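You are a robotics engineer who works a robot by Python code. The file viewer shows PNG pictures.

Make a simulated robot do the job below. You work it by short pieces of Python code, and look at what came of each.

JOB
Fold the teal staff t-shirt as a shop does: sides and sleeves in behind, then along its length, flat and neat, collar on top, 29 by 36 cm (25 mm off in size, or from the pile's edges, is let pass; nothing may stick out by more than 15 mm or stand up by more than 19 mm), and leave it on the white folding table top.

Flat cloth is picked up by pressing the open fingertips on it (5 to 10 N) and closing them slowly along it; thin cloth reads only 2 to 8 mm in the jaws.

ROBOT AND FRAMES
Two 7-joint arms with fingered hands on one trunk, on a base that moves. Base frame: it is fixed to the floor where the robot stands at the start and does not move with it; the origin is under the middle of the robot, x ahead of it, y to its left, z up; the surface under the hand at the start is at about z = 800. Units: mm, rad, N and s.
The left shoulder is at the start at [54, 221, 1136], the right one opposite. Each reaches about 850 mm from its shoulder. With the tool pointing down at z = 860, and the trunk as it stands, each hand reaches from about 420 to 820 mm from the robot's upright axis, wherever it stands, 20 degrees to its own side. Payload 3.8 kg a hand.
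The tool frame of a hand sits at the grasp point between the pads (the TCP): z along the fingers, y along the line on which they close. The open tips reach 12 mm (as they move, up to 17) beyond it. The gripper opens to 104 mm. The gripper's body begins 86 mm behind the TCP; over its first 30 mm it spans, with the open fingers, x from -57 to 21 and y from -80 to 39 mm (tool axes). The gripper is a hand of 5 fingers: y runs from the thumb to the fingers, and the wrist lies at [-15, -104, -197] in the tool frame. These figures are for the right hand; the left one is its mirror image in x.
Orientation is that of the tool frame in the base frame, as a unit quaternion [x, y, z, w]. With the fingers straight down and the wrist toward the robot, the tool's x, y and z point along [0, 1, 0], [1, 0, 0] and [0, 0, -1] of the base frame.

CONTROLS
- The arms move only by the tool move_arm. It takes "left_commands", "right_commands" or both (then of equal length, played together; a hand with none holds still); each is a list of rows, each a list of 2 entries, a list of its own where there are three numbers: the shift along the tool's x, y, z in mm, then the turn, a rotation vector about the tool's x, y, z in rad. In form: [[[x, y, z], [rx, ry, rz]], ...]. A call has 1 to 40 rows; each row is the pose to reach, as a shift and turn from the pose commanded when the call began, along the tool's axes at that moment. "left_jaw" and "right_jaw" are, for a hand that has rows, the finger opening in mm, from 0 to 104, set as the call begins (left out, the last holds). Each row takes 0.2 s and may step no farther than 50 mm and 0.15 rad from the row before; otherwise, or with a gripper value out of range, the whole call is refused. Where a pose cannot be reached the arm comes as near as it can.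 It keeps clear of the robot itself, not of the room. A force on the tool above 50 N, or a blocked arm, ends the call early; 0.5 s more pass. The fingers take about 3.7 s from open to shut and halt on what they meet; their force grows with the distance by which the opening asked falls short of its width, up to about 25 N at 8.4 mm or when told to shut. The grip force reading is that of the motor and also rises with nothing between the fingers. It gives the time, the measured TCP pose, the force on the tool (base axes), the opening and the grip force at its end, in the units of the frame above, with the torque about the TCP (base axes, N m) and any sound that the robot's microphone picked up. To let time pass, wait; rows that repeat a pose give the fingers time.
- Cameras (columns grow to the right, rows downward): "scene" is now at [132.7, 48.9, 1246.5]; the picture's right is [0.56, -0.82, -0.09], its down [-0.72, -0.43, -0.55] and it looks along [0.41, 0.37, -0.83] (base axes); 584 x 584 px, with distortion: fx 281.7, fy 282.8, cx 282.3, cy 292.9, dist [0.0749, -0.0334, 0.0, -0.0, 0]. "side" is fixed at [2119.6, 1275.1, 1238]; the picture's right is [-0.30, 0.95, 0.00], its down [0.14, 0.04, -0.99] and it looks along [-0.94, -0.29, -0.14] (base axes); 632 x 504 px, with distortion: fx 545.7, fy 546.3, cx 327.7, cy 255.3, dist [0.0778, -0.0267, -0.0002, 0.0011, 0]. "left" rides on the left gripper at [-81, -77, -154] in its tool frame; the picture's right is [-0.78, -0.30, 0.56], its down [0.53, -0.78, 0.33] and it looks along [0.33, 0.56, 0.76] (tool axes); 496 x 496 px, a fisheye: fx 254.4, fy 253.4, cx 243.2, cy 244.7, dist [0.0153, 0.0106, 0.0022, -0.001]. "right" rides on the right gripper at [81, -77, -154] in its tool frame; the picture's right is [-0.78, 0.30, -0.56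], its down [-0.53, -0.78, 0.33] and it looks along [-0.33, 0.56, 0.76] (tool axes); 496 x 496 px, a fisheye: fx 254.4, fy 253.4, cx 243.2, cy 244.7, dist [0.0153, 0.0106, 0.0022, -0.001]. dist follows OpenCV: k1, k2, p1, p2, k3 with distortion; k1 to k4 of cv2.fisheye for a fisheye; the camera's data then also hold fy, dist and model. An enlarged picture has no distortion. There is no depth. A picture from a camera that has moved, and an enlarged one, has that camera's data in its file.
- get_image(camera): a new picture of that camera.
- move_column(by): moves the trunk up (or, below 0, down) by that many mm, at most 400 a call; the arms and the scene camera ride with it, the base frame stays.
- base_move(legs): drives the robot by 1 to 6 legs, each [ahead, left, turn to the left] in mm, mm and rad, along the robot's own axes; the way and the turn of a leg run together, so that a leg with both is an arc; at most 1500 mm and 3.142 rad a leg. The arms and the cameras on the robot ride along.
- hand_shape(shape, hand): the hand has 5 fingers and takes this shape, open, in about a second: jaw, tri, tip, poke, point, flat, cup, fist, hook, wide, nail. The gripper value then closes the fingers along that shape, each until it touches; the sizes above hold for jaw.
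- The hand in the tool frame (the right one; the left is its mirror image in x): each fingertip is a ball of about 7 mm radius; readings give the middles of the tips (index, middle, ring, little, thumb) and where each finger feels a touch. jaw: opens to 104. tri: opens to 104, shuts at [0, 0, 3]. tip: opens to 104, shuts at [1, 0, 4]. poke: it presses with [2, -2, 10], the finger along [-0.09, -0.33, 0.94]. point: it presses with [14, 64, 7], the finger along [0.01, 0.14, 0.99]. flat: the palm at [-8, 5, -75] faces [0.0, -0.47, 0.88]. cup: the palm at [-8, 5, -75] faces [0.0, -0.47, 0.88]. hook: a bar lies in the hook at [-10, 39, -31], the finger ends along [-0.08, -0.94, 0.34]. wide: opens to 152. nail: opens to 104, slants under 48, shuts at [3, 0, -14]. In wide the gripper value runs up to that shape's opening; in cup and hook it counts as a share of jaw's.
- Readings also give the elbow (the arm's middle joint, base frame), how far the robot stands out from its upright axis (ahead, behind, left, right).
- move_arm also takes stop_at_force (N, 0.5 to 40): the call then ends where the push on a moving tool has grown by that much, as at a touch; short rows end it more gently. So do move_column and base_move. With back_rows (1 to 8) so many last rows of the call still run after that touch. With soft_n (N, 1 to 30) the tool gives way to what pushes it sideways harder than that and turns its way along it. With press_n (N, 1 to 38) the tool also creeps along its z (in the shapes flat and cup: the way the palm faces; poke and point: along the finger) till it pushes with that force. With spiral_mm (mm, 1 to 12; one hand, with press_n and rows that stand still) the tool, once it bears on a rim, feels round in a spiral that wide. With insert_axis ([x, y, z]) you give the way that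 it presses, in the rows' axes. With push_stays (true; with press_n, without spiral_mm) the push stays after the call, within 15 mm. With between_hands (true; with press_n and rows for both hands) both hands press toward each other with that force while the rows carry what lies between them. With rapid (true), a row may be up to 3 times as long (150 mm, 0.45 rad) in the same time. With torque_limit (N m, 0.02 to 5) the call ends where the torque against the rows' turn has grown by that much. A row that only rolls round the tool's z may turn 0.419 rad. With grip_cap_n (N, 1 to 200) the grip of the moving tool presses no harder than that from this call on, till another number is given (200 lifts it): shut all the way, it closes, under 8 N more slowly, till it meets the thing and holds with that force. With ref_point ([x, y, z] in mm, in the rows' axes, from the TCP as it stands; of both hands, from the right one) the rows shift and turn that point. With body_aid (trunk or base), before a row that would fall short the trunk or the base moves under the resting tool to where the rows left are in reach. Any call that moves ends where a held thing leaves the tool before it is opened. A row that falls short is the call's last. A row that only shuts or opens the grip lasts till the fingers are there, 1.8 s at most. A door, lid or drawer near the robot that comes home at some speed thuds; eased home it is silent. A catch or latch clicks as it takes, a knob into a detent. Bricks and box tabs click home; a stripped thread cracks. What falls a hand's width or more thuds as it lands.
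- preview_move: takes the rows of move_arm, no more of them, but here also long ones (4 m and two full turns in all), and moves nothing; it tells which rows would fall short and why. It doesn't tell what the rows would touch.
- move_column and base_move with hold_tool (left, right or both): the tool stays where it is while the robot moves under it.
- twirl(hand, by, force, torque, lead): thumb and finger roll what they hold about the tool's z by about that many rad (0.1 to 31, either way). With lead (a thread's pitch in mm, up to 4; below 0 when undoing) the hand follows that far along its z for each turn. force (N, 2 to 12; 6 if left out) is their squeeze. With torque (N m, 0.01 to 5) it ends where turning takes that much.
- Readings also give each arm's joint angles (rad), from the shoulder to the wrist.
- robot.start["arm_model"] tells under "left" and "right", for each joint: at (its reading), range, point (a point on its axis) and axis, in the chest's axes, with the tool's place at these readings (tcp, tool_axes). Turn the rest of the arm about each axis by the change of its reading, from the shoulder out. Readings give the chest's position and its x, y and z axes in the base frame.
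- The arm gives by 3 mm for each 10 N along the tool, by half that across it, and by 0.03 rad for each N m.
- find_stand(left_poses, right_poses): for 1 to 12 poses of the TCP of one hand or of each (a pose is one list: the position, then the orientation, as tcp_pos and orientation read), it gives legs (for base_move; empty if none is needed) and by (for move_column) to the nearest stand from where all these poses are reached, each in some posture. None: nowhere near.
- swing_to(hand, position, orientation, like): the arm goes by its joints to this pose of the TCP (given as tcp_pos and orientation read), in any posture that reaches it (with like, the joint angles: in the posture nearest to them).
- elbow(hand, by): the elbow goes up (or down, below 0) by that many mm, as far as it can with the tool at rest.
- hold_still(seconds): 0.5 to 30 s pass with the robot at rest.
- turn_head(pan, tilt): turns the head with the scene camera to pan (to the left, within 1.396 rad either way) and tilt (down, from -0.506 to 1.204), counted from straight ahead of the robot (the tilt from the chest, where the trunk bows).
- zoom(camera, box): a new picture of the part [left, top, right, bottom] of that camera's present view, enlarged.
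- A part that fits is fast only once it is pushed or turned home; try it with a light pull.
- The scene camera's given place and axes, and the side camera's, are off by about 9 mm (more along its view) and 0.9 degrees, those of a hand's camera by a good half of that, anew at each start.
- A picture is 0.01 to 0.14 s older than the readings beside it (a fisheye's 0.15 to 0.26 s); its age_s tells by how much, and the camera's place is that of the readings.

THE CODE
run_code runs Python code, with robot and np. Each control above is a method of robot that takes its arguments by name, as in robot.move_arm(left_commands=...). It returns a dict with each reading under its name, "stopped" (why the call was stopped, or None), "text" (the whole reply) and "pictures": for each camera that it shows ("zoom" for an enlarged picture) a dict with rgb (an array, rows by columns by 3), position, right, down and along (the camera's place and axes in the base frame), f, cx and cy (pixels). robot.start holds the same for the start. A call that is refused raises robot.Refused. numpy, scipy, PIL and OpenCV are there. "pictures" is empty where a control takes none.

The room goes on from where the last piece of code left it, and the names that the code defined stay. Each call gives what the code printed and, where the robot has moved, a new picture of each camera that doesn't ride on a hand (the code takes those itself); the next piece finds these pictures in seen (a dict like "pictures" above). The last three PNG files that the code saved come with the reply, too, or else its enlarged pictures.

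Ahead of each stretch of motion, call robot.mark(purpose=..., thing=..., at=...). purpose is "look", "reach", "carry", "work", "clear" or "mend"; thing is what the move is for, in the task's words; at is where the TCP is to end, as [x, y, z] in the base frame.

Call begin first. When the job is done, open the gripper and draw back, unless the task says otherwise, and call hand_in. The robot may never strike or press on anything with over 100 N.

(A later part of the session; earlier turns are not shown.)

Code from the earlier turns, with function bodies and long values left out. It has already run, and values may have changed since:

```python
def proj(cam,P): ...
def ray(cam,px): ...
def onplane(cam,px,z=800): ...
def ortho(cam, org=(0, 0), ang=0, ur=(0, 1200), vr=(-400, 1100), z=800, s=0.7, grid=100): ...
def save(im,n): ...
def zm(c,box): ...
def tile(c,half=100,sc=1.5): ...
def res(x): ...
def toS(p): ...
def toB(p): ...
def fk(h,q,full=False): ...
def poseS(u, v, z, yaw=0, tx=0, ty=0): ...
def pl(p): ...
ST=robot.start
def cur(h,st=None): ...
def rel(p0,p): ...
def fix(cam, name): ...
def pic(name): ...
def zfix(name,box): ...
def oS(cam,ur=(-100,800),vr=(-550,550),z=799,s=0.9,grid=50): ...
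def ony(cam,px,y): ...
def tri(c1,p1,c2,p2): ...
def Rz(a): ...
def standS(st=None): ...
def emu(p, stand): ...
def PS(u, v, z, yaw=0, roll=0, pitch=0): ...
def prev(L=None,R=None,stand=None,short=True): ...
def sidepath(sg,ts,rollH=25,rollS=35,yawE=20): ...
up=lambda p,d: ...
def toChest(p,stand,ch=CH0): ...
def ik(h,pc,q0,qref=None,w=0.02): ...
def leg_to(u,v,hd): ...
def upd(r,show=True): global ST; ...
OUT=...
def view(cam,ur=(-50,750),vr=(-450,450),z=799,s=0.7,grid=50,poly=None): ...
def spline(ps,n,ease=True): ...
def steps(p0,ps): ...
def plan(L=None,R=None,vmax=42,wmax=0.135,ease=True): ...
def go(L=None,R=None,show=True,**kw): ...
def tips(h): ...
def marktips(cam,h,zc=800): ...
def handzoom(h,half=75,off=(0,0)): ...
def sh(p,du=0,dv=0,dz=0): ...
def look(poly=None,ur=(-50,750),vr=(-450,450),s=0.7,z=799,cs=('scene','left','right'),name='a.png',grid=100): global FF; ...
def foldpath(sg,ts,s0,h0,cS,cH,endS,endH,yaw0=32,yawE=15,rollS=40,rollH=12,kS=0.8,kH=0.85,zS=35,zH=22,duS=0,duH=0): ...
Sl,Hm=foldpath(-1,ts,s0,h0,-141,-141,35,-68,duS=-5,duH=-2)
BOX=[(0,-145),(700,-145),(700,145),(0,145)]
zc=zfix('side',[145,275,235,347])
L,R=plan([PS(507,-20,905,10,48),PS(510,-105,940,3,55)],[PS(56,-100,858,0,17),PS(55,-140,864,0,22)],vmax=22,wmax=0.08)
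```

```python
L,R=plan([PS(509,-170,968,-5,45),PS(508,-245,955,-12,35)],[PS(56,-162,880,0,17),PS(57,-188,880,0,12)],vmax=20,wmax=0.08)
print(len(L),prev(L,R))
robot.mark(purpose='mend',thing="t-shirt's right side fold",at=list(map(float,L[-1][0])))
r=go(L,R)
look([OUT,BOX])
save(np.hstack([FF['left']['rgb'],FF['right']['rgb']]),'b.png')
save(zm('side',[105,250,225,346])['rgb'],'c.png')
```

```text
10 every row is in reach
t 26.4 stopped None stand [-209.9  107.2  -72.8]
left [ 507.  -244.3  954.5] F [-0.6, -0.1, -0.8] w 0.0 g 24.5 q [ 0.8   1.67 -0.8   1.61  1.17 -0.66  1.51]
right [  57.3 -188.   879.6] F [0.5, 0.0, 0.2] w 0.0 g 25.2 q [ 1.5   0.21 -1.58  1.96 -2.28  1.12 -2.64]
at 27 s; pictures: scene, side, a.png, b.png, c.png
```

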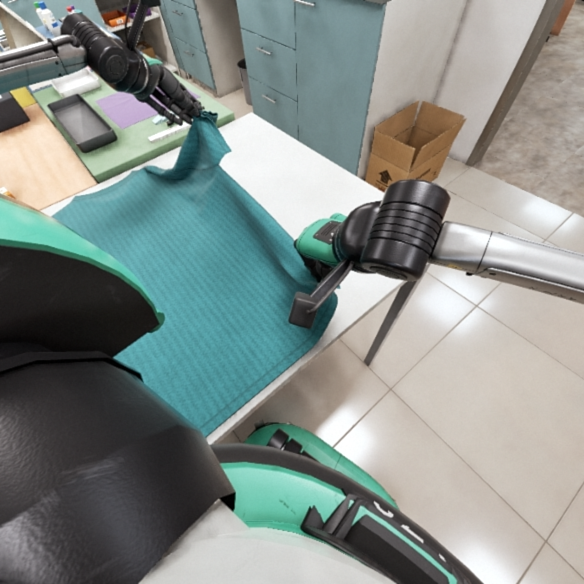

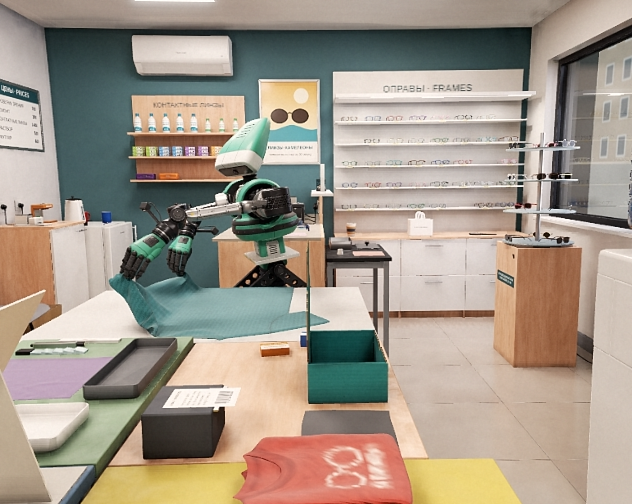

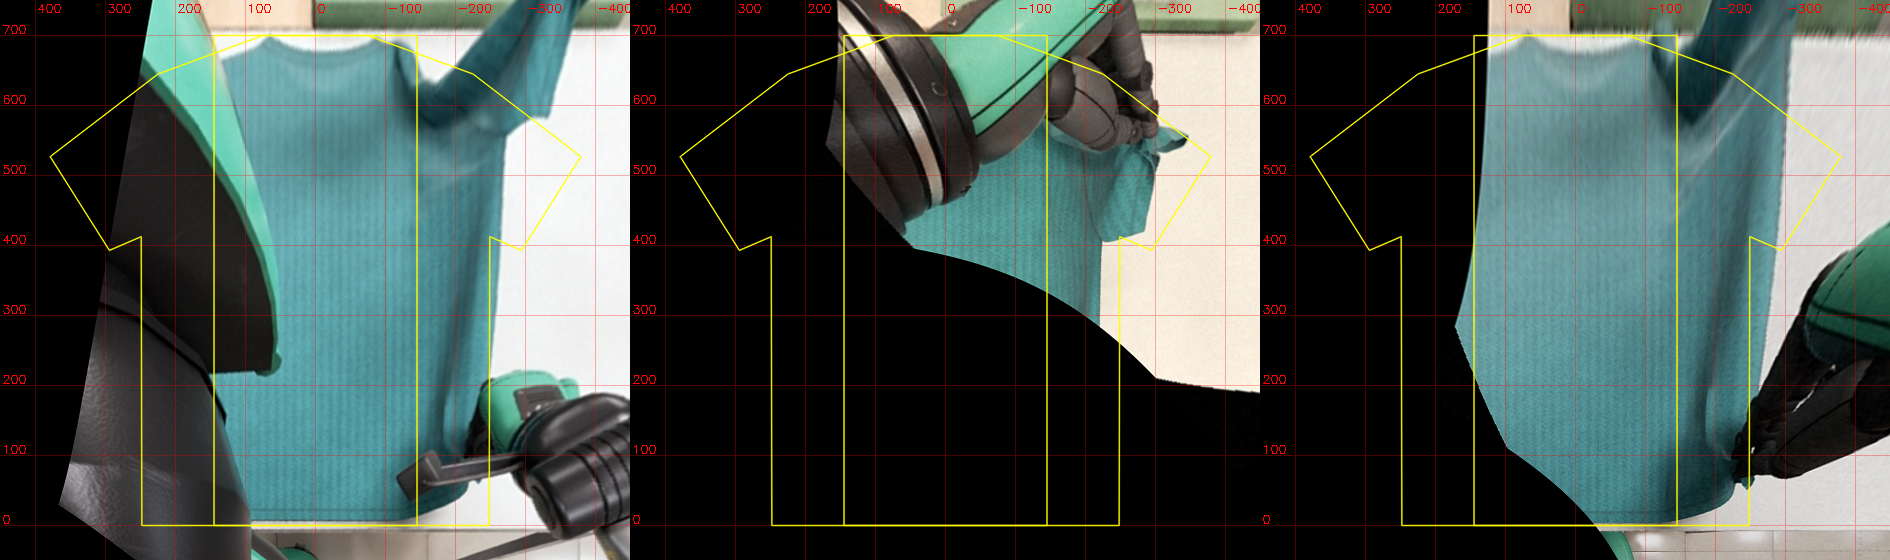

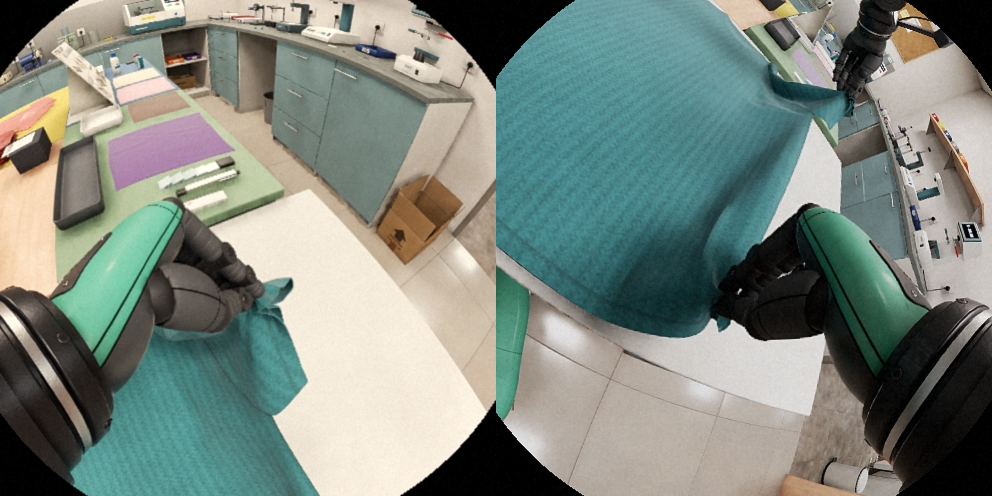

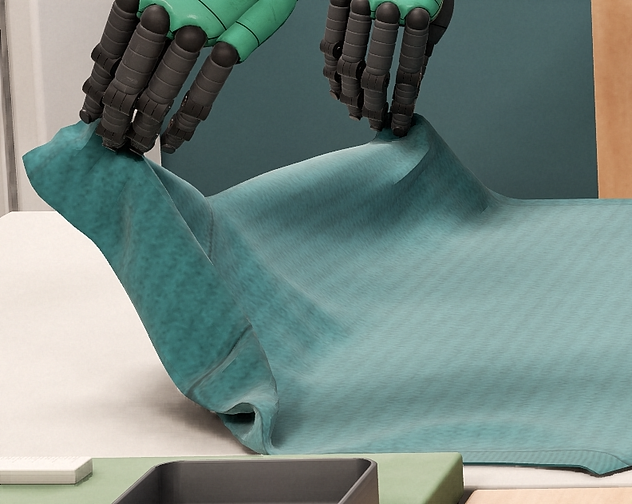

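```python
L,R=plan([PS(505,-295,905,-22,20),PS(502,-325,850,-28,10)],[PS(58,-205,862,0,8),PS(58,-217,840,0,5)],vmax=20,wmax=0.08)
print(len(L),prev(L,R))
robot.mark(purpose='mend',thing="t-shirt's right shoulder",at=list(map(float,L[-1][0])))
r=go(L,R)
look([OUT,BOX])
save(np.hstack([FF['left']['rgb'],FF['right']['rgb']]),'b.png')
save(zm('side',[85,260,225,360])['rgb'],'c.png')
```

```text
9 every row is in reach
t 28.9 stopped None stand [-209.9  107.2  -72.8]
left [ 502.1 -326.1  850. ] F [-0.4, 0.3, -0.1] w 0.0 g 25.1 q [ 1.04  1.06 -0.8   1.12  0.87 -1.    0.88]
right [  58.3 -216.7  839.6] F [0.4, -0.1, -0.6] w 0.0 g 25.1 q [ 1.41  0.26 -1.57  1.82 -2.17  0.98 -2.79]
at 29 s; pictures: scene, side, a.png, b.png, c.png
```

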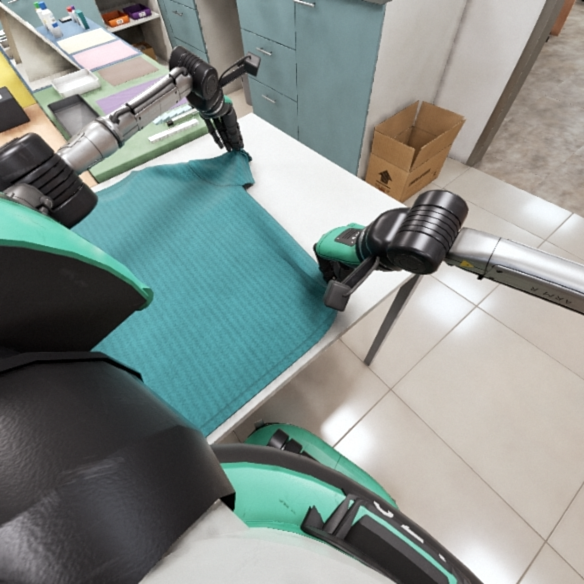

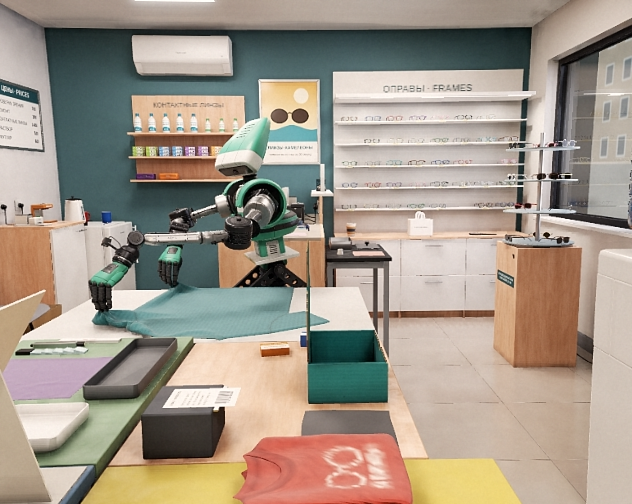

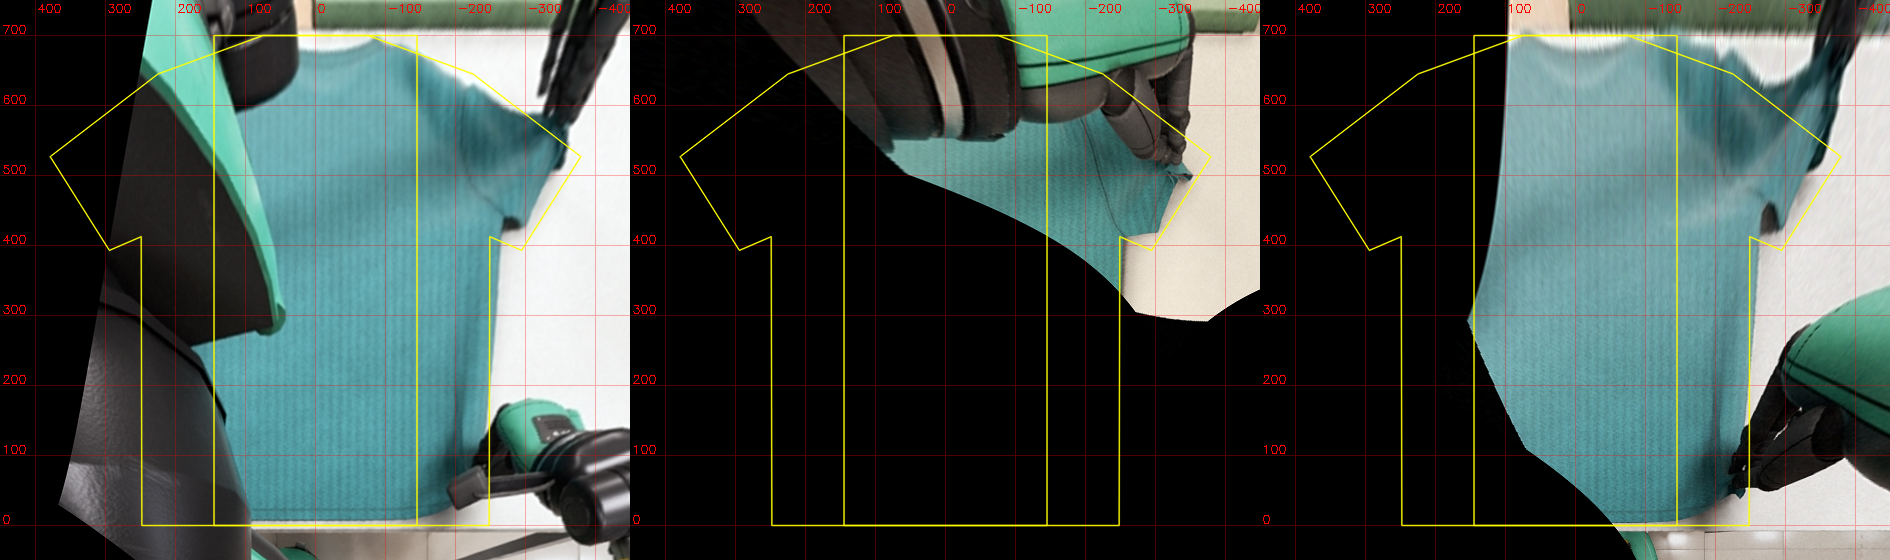

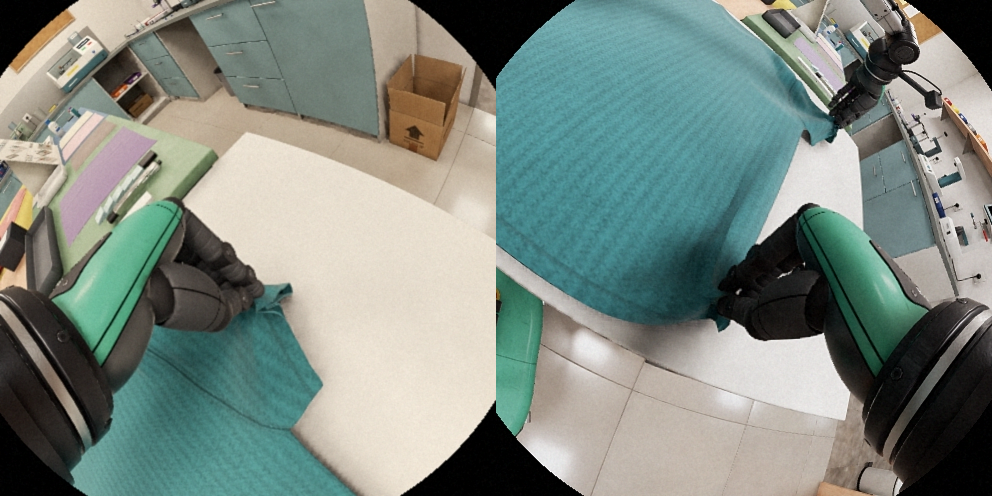

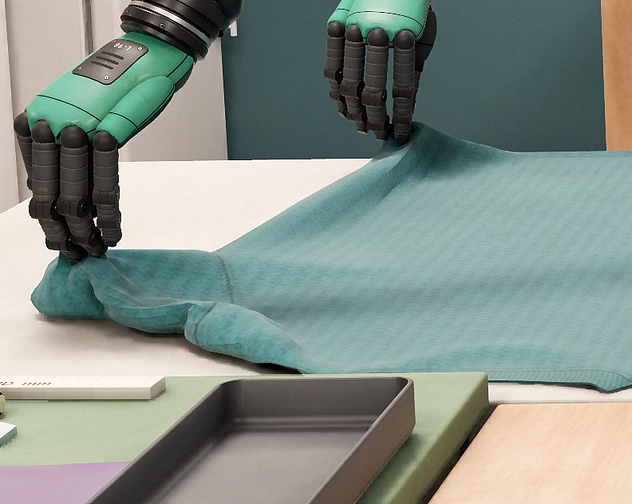

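```python
save(zm('side',[88,295,188,355])['rgb'],'a.png')
save(np.hstack([zm('scene',[110,110,270,230])['rgb']]),'b.png')
save(np.hstack([zm('right',[230,40,360,170])['rgb'],zm('left',[190,240,340,440])['rgb']]),'c.png')
print(ST['left_fingertips'],ST['right_fingertips'])
print([l for l in r['text'].split('\n') if 'touch' in l or 'feel' in l])
```

```text
[[-6.1, 0.5, 3.5], [14.4, 4.6, 4.8], [27.8, 0.7, 1.1], [41.9, 1.8, -11.8], [5.1, -2.1, 2.6]] [[5.7, 4.6, 4.8], [-12.2, 2.2, 4.5], [-26.9, -1.2, 0.6], [-42.1, 2.7, -12.0], [1.6, -7.9, 3.9]]
[]
at 29 s; pictures: a.png, b.png, c.png
```

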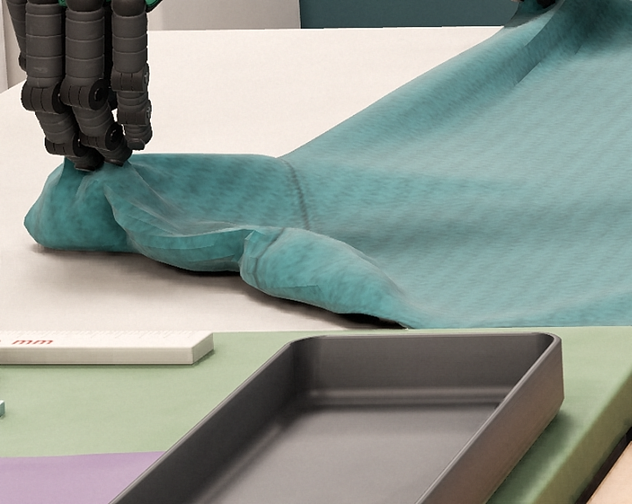

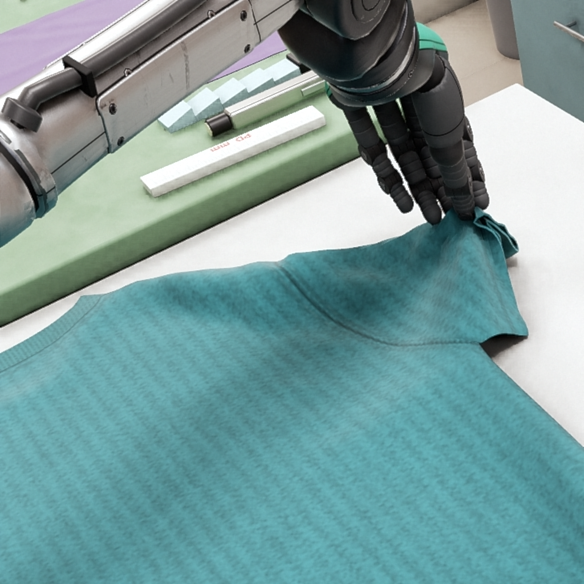

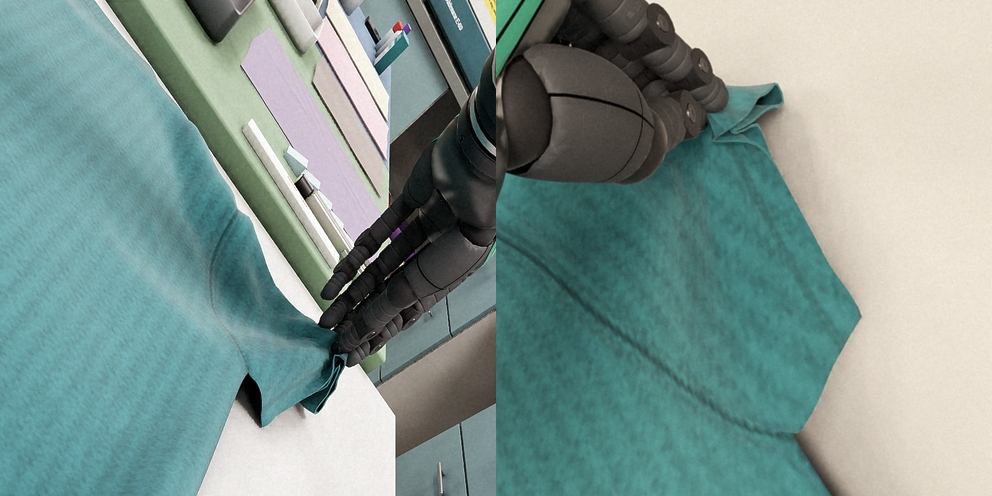

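```python
def redo(endS,endH,rH,yH,rS=45,n=18):
    s0=toS(cur('left')[0]); h0=toS(cur('right')[0])
    LS=[PS(506,-265,925,-20,18),PS(510,-165,950,-5,28),PS(513,-70,915,8,38),PS(endS[0],endS[1],endS[2],15,rS)]
    RH=[PS(58,-195,866,0,10),PS(57,-160,872,yH*.3,rH*.5),PS(56,-128,860,yH*.7,rH*.8),PS(endH[0],endH[1],endH[2],yH,rH)]
    return spline([cur('left')]+LS,n),spline([cur('right')]+RH,n)
for rH,yH in ((30,0),(36,0),(42,0),(42,10),(50,15)):
    L,R=redo((515,-12,848),(55,-108,838),rH,yH); print(rH,yH,steps(cur('left'),L),prev(L,R))
```

```text
30 0 (np.float64(29.444527602718544), 0.08644255884684049) every row is in reach
36 0 (np.float64(29.444527602718544), 0.08644255884684049) right hand would fall short: row 18 (row 18: the arm would meet the robot's body; short by 7.0 mm and 0.035 rad; the last pose is in reach with the trunk moved by 50.0 mm; with body_aid the robot looks for a place from which the rows are in reach)
42 0 (np.float64(29.444527602718544), 0.08644255884684049) right hand would fall short: row 16, 17, 18 (row 16: the arm would meet the robot's body; short by 9.0 mm and 0.035 rad; the last pose is in reach with the trunk moved by 50.0 mm; with body_aid the robot looks for a place from which the rows are in reach)
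42 10 (np.float64(29.444527602718544), 0.08644255884684049) right hand would fall short: row 17, 18 (row 17: the arm would meet the robot's body; short by 3.0 mm and 0.017 rad; the last pose is in reach with the trunk moved by 50.0 mm; with body_aid the robot looks for a place from which the rows are in reach)
50 15 (np.float64(29.444527602718544), 0.08644255884684049) right hand would fall short: row 16, 17, 18 (row 16: the arm would meet the robot's body; short by 8.0 mm and 0.052 rad; the last pose is in reach with the trunk moved by 50.0 mm; with body_aid the robot looks for a place from which the rows are in reach)
at 29 s; pictures: scene, side
```

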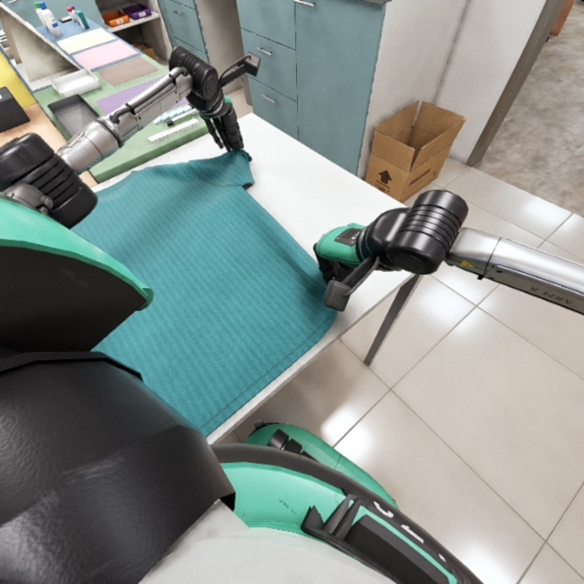

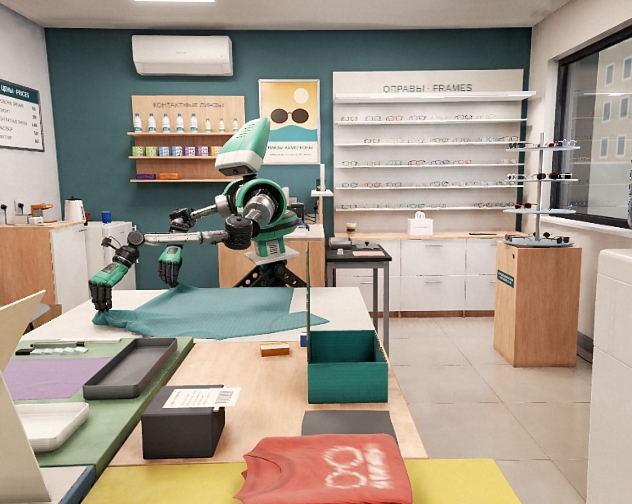

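```python
L,R=redo((515,-16,848),(55,-110,836),31,0)
print(prev(L,R))
robot.mark(purpose='work',thing="t-shirt's right side and sleeve",at=list(map(float,L[-1][0])))
r=go(L,R)
look([OUT,BOX])
save(np.hstack([FF['left']['rgb'],FF['right']['rgb']]),'b.png')
save(zm('side',[135,270,245,358])['rgb'],'c.png')
```

```text
every row is in reach
t 33.3 stopped None stand [-209.9  107.2  -72.8]
left [515.4 -15.  849. ] F [-1.2, 0.0, -0.4] w 0.0 g 25.2 q [ 1.49  2.16 -1.94  1.98  0.12 -0.51  2.72]
right [  55.  -110.2  836.9] F [0.6, -0.1, 0.0] w 0.0 g 24.9 q [ 1.36 -0.04 -1.79  2.04 -2.8   1.48 -2.43]
at 33 s; pictures: scene, side, a.png, b.png, c.png
```

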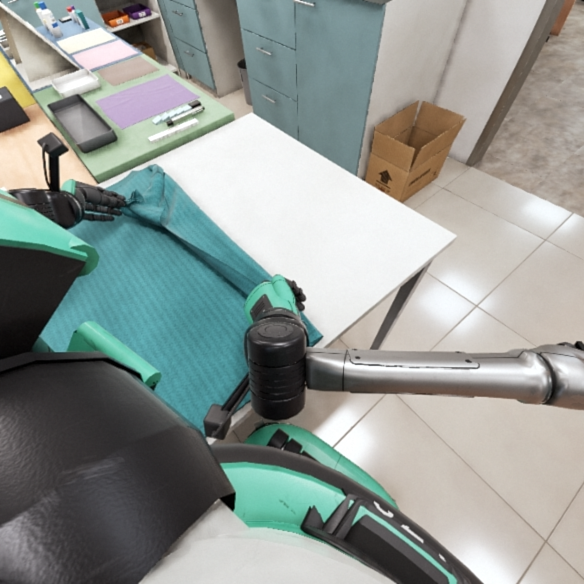

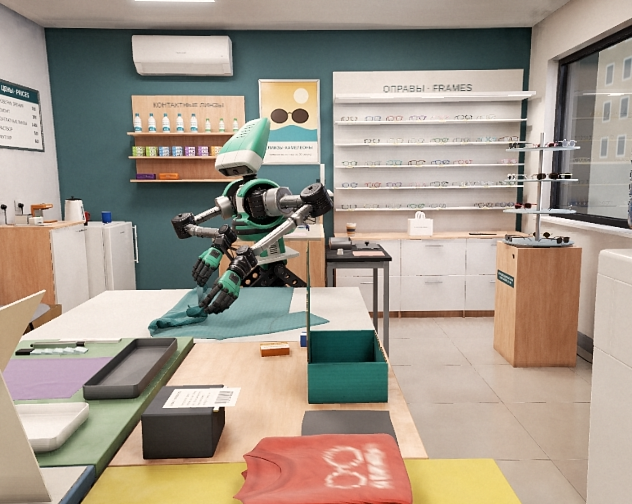

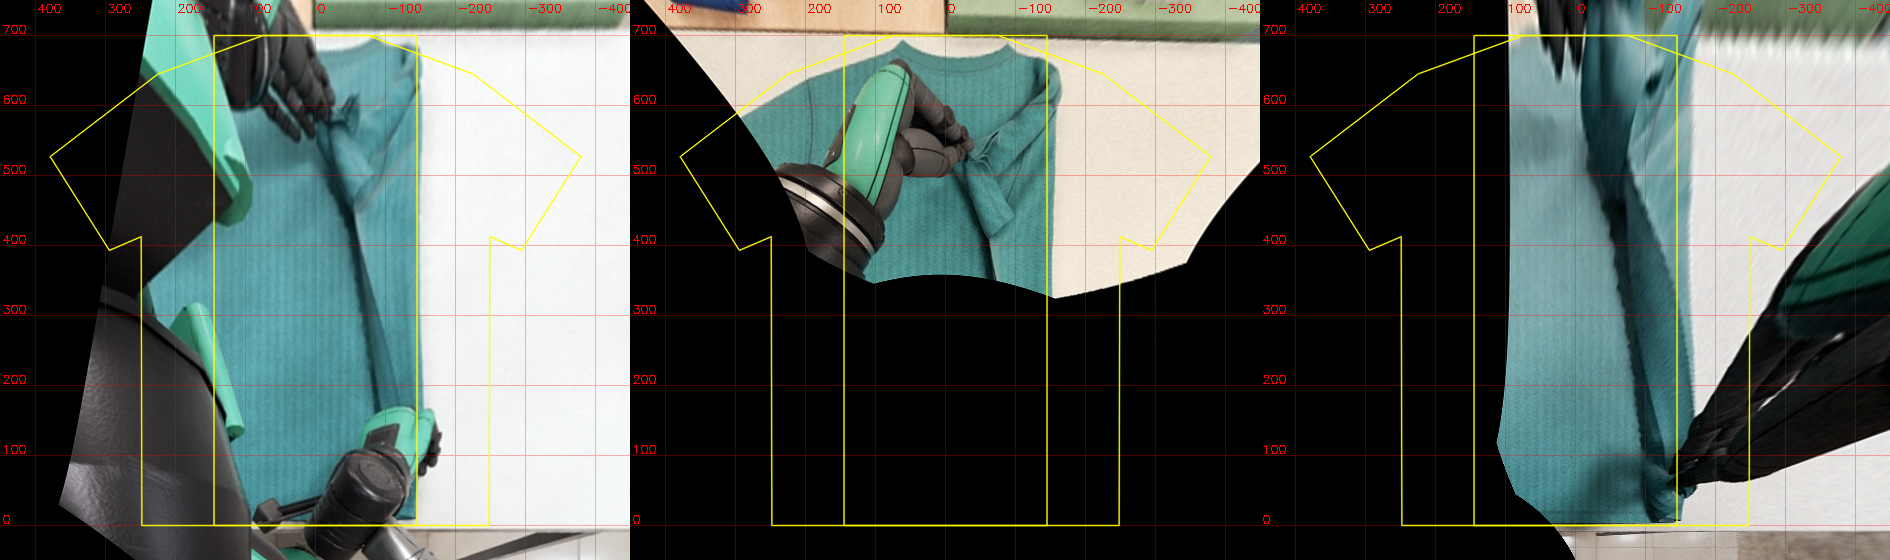

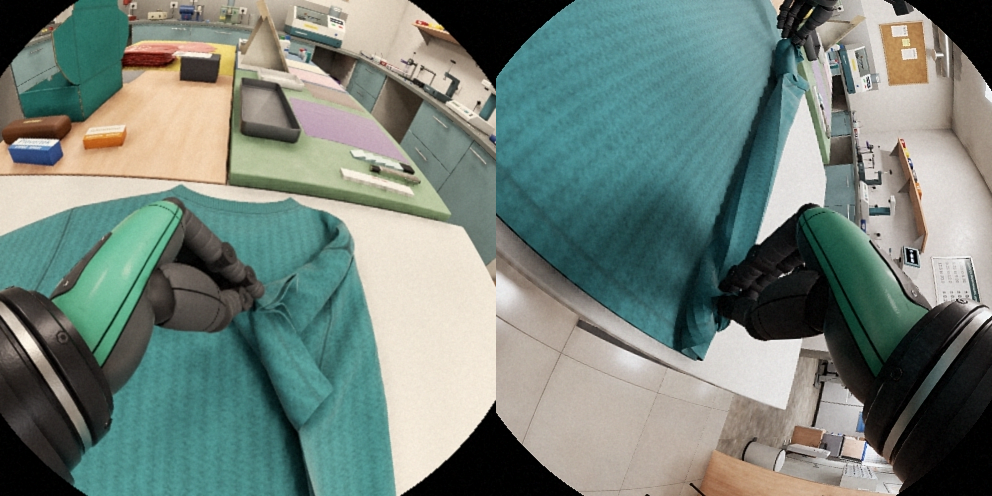

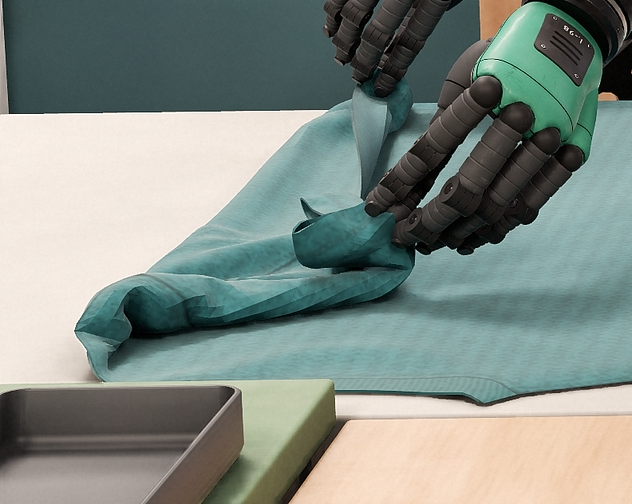

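```python
L,R=plan([PS(509,-3,842,15,45)],[PS(53,-106,830,0,30)],vmax=6)
print(prev(L,R))
robot.mark(purpose='work',thing="t-shirt's right side and sleeve",at=list(map(float,L[-1][0])))
r=go(L,R)
look([OUT,BOX])
save(np.hstack([FF['left']['rgb'],FF['right']['rgb']]),'b.png')
save(zm('side',[135,270,245,358])['rgb'],'c.png')
```

```text
every row is in reach
t 34.6 stopped None stand [-209.9  107.2  -72.8]
left [509.5  -3.1 841.5] F [-1.0, 0.0, -0.2] w 0.0 g 25.4 q [ 1.57  2.21 -2.02  1.99  0.1  -0.48  2.66]
right [  52.9 -106.1  829.5] F [1.1, -0.1, 0.4] w 0.0 g 25.3 q [ 1.29 -0.03 -1.77  2.04 -2.83  1.48 -2.48]
at 35 s; pictures: scene, side, a.png, b.png, c.png
```

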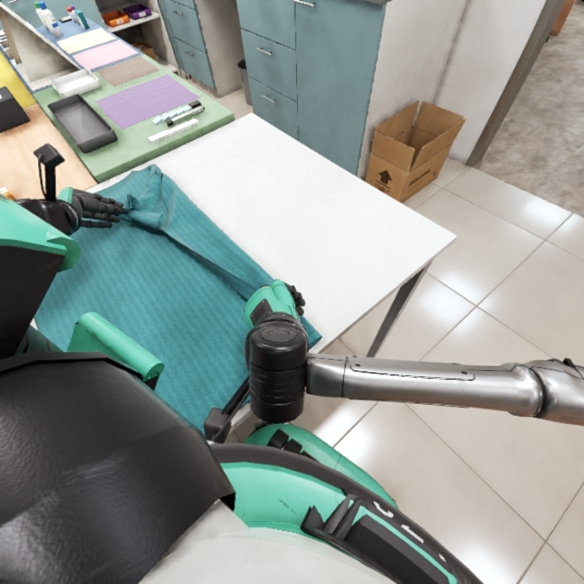

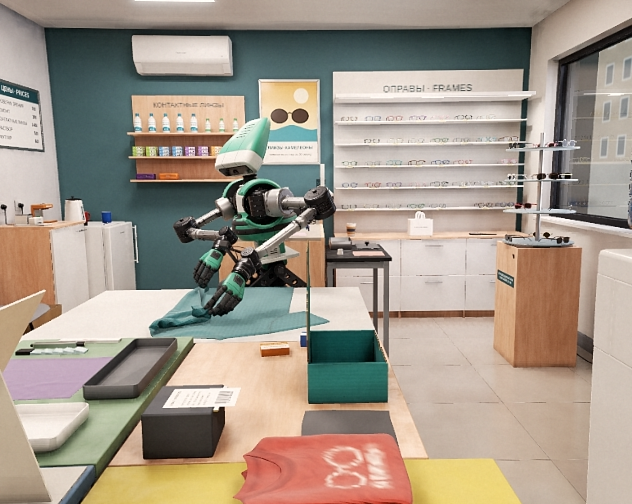

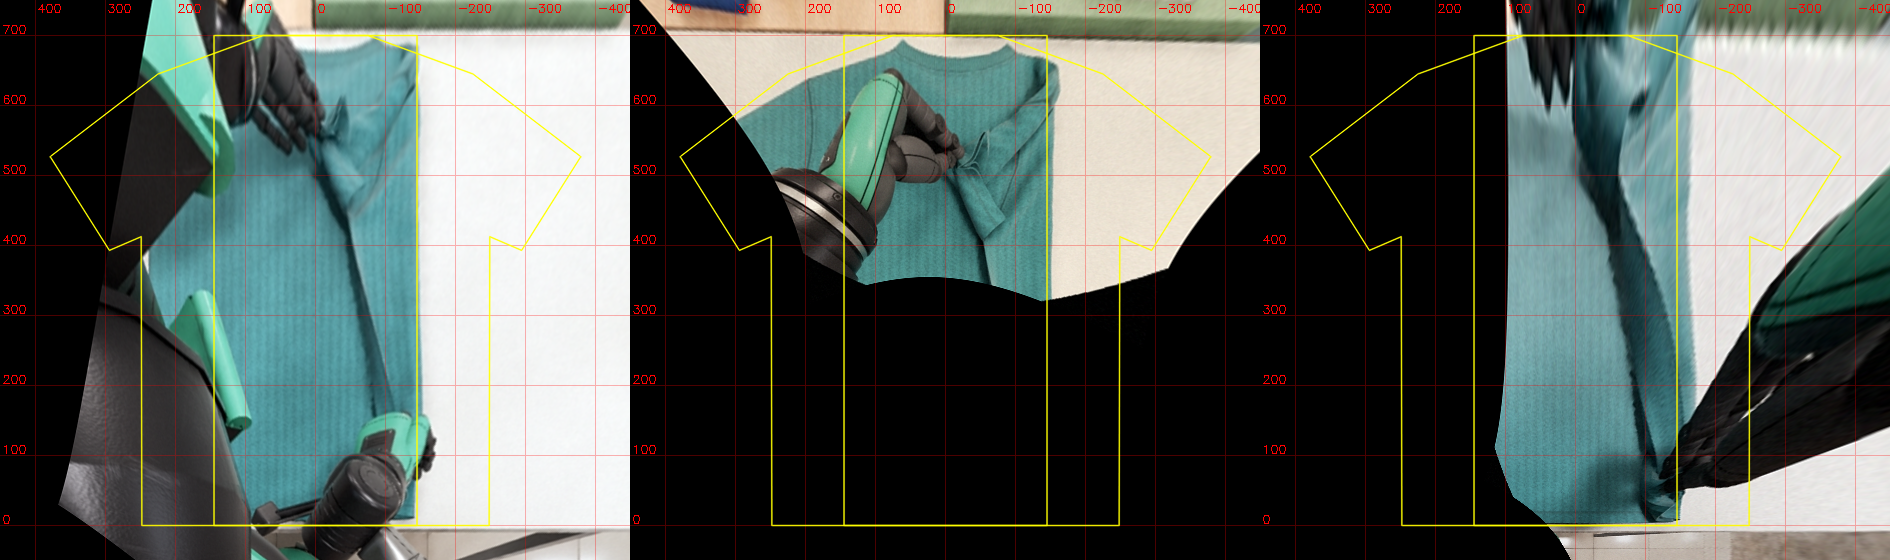

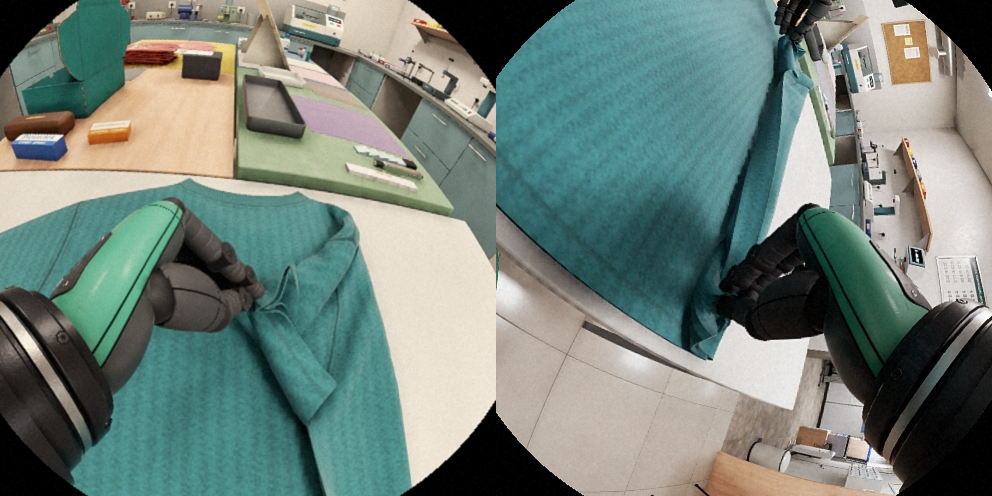

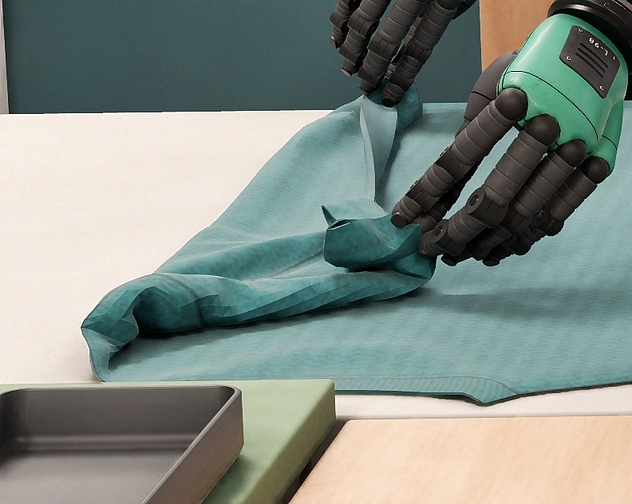

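```python
robot.mark(purpose='clear',thing="t-shirt's right side and sleeve",at=list(map(float,cur('left')[0])))
L=[sh(cur('left'),dv=d,dz=d*0.5) for d in (0,2,6,12,20,28)]; R=[sh(cur('right'),du=-2*i,dz=max(0,i-2)) for i in range(1,7)]
r=go(L,R,left_jaw=44,right_jaw=44)
look([OUT,BOX])
save(np.hstack([FF['left']['rgb'],FF['right']['rgb']]),'b.png')
save(zm('side',[135,270,245,358])['rgb'],'c.png')
```

```text
t 36.5 stopped None stand [-209.9  107.2  -72.8]
left [509.1  24.5 855.6] F [-0.8, 0.4, -0.3] w 43.8 g 0.0 q [ 1.52  2.3  -1.97  2.01  0.13 -0.42  2.63]
right [  40.8 -106.3  833.2] F [0.3, -0.3, -0.1] w 43.8 g 0.1 q [ 1.35 -0.01 -1.8   2.08 -2.8   1.48 -2.42]
at 37 s; pictures: scene, side, a.png, b.png, c.png
```

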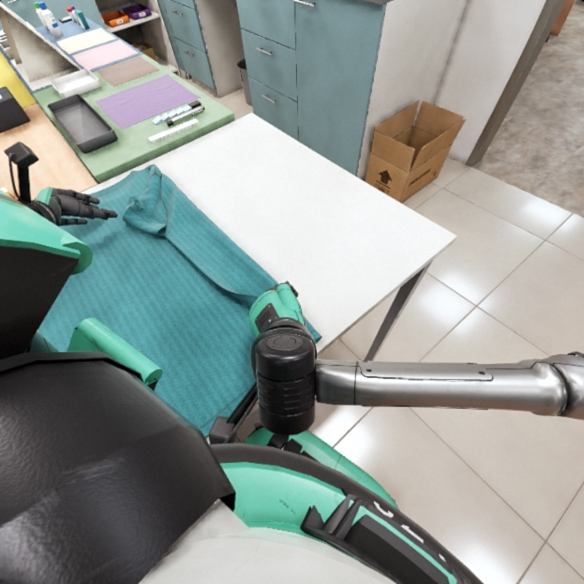

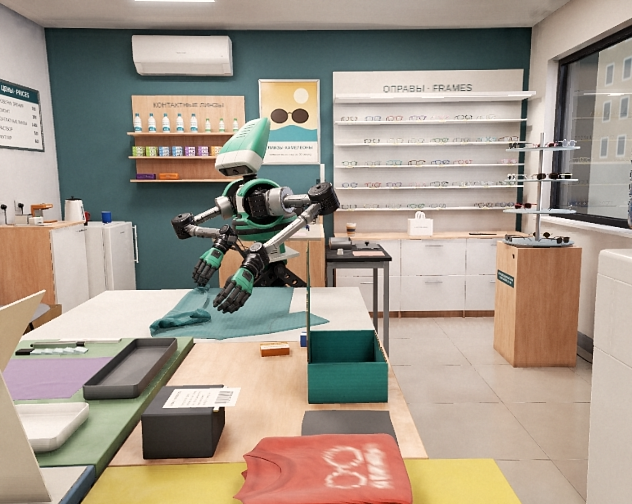

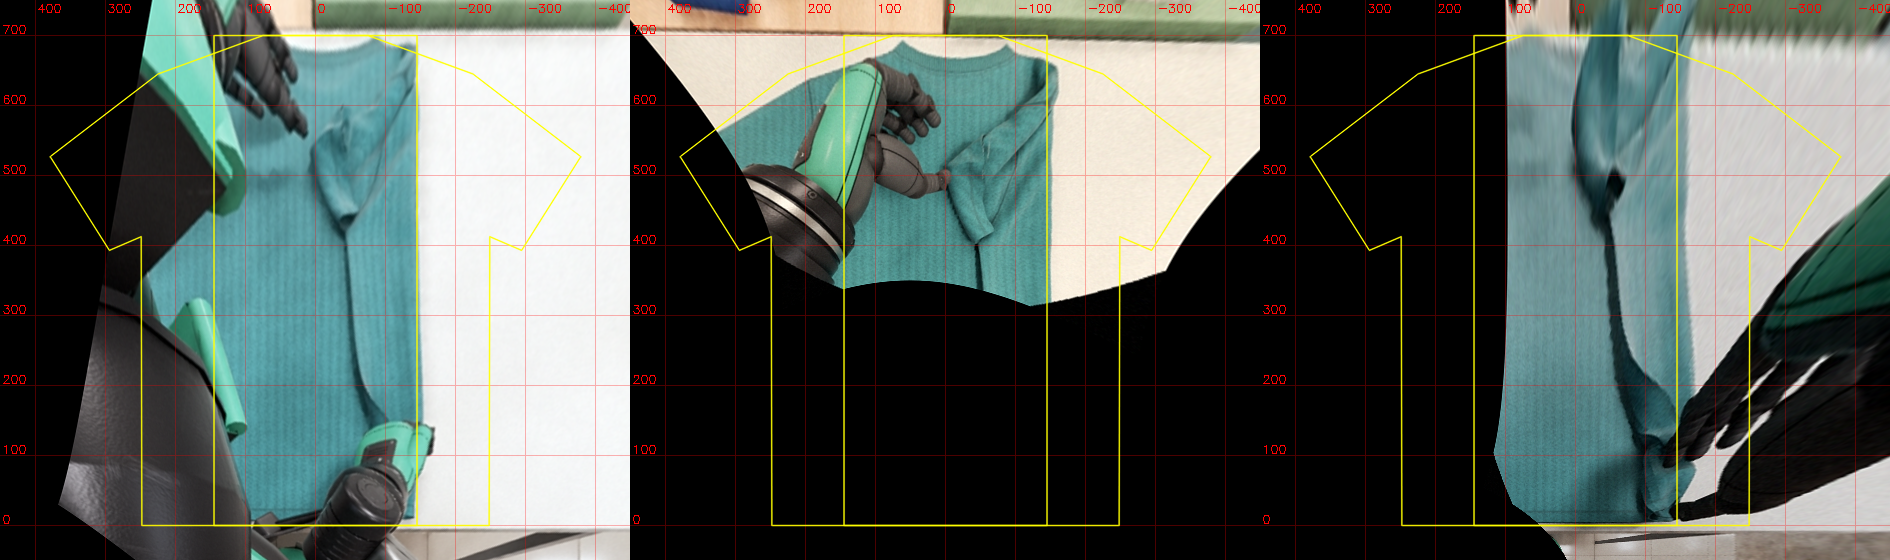

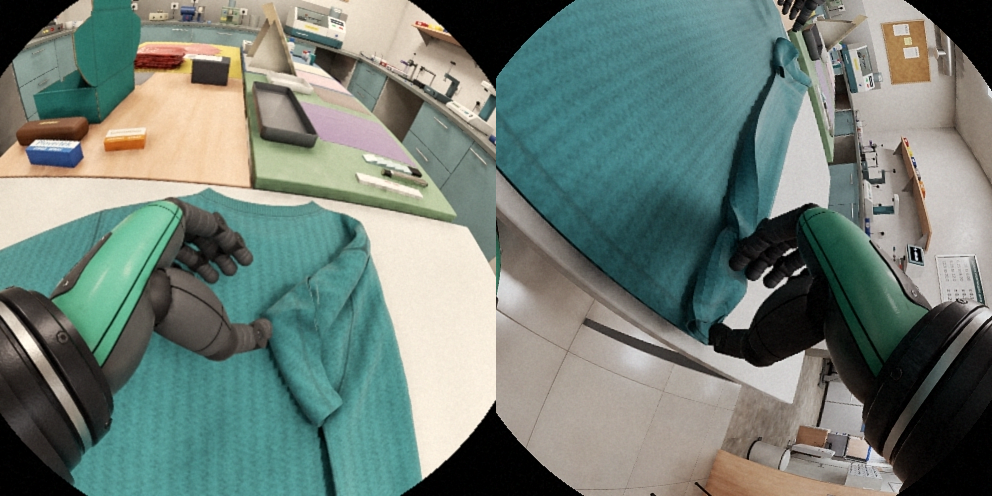

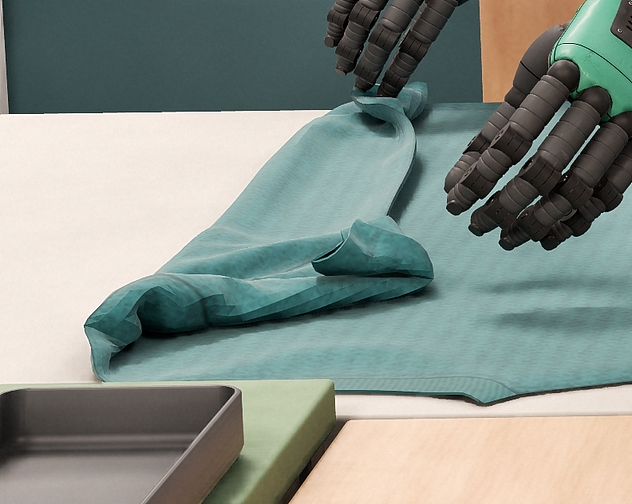

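```python
save(np.hstack([zm('left',[235,190,405,450])['rgb'],zm('right',[170,170,320,380])['rgb']]),'a.png')
save(np.hstack([zm('scene',[110,150,210,250])['rgb'],zm('right',[255,20,335,120])['rgb'].repeat(1,0)[:496].copy() if False else zm('scene',[190,240,340,370])['rgb']]),'b.png')
save(np.hstack([zm('side',[145,300,215,345])['rgb'],zm('side',[175,275,225,315])['rgb']]),'c.png')
print(tips('right'),tips('left'))
```

```text
[[  69.73 -103.94  825.79]
 [  70.22 -118.24  836.22]
 [  70.22 -130.17  847.37]
 [  72.95 -137.02  864.11]
 [  10.54 -107.82  831.33]] [[540.16  24.96 856.7 ]
 [536.44  37.6  845.12]
 [533.46  51.37 835.73]
 [530.76  69.89 834.55]
 [480.13  15.39 853.15]]
at 37 s; pictures: a.png, b.png, c.png
```

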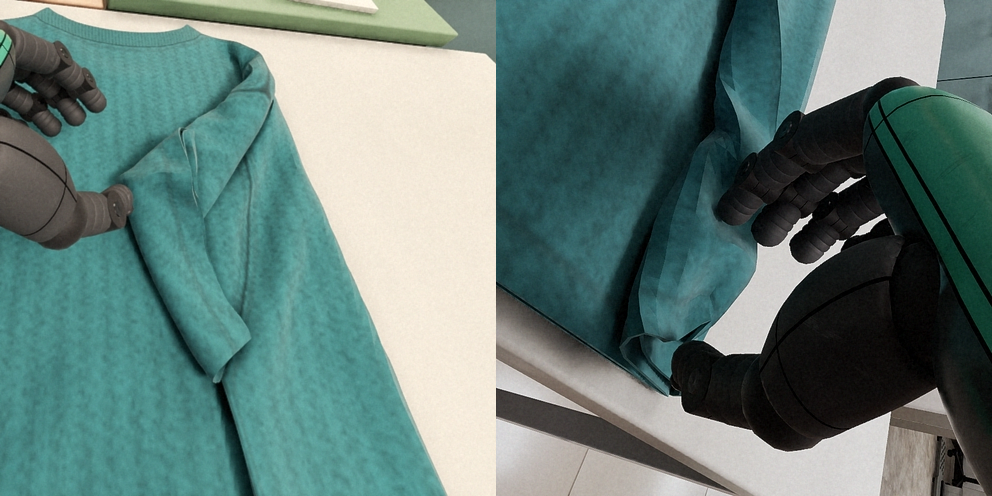

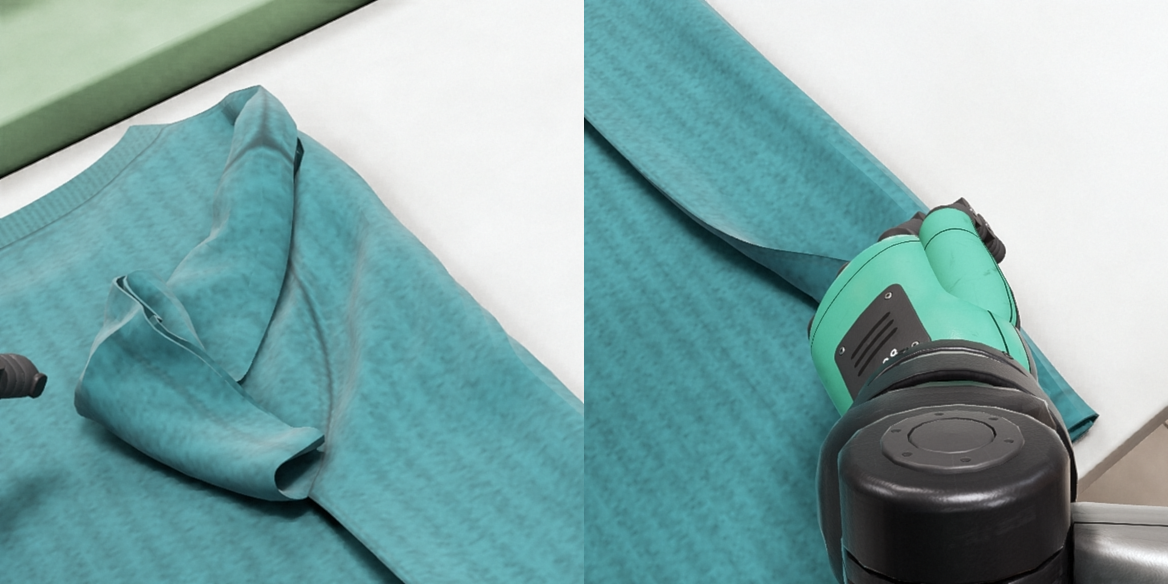

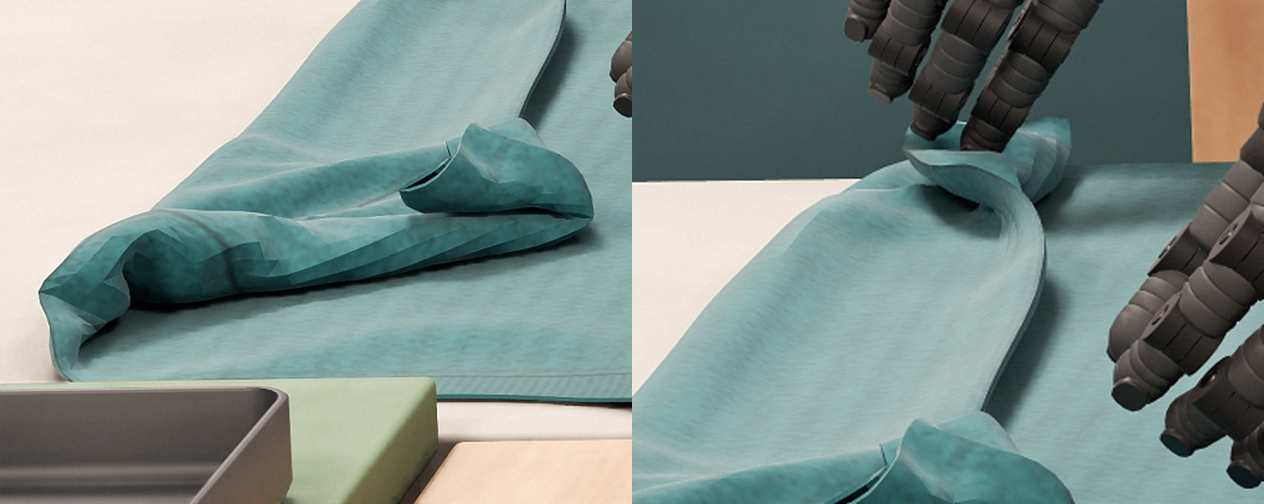

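```python
L,R=plan([PS(508,-10,880,10,30),PS(505,-100,870,0,5)],[PS(45,-125,856,0,20),PS(50,-165,845,0,0)],vmax=28,wmax=0.11)
print(len(L),prev(L,R))
robot.mark(purpose='mend',thing="t-shirt's curled hem corner and right sleeve",at=list(map(float,R[-1][0])))
r=go(L,R,left_jaw=70)
look([OUT,BOX])
save(np.hstack([view(FF['left'],(370,700),(-220,110),815,1.7,20),view(FF['right'],(-30,300),(-250,80),815,1.7,20)]),'b.png')
save(zm('side',[135,270,245,358])['rgb'],'c.png')
```

```text
9 every row is in reach
t 38.9 stopped None stand [-209.9  107.2  -72.8]
left [505.  -98.9 870.6] F [0.1, 0.3, -0.1] w 69.6 g 0.0 q [ 0.68  1.83 -0.91  1.79  1.   -1.02  1.67]
right [  50.2 -164.3  845.8] F [-0.4, 0.5, -0.5] w 43.8 g 0.1 q [ 1.32  0.25 -1.52  1.92 -2.2   1.06 -2.72]
at 39 s; pictures: scene, side, a.png, b.png, c.png
```

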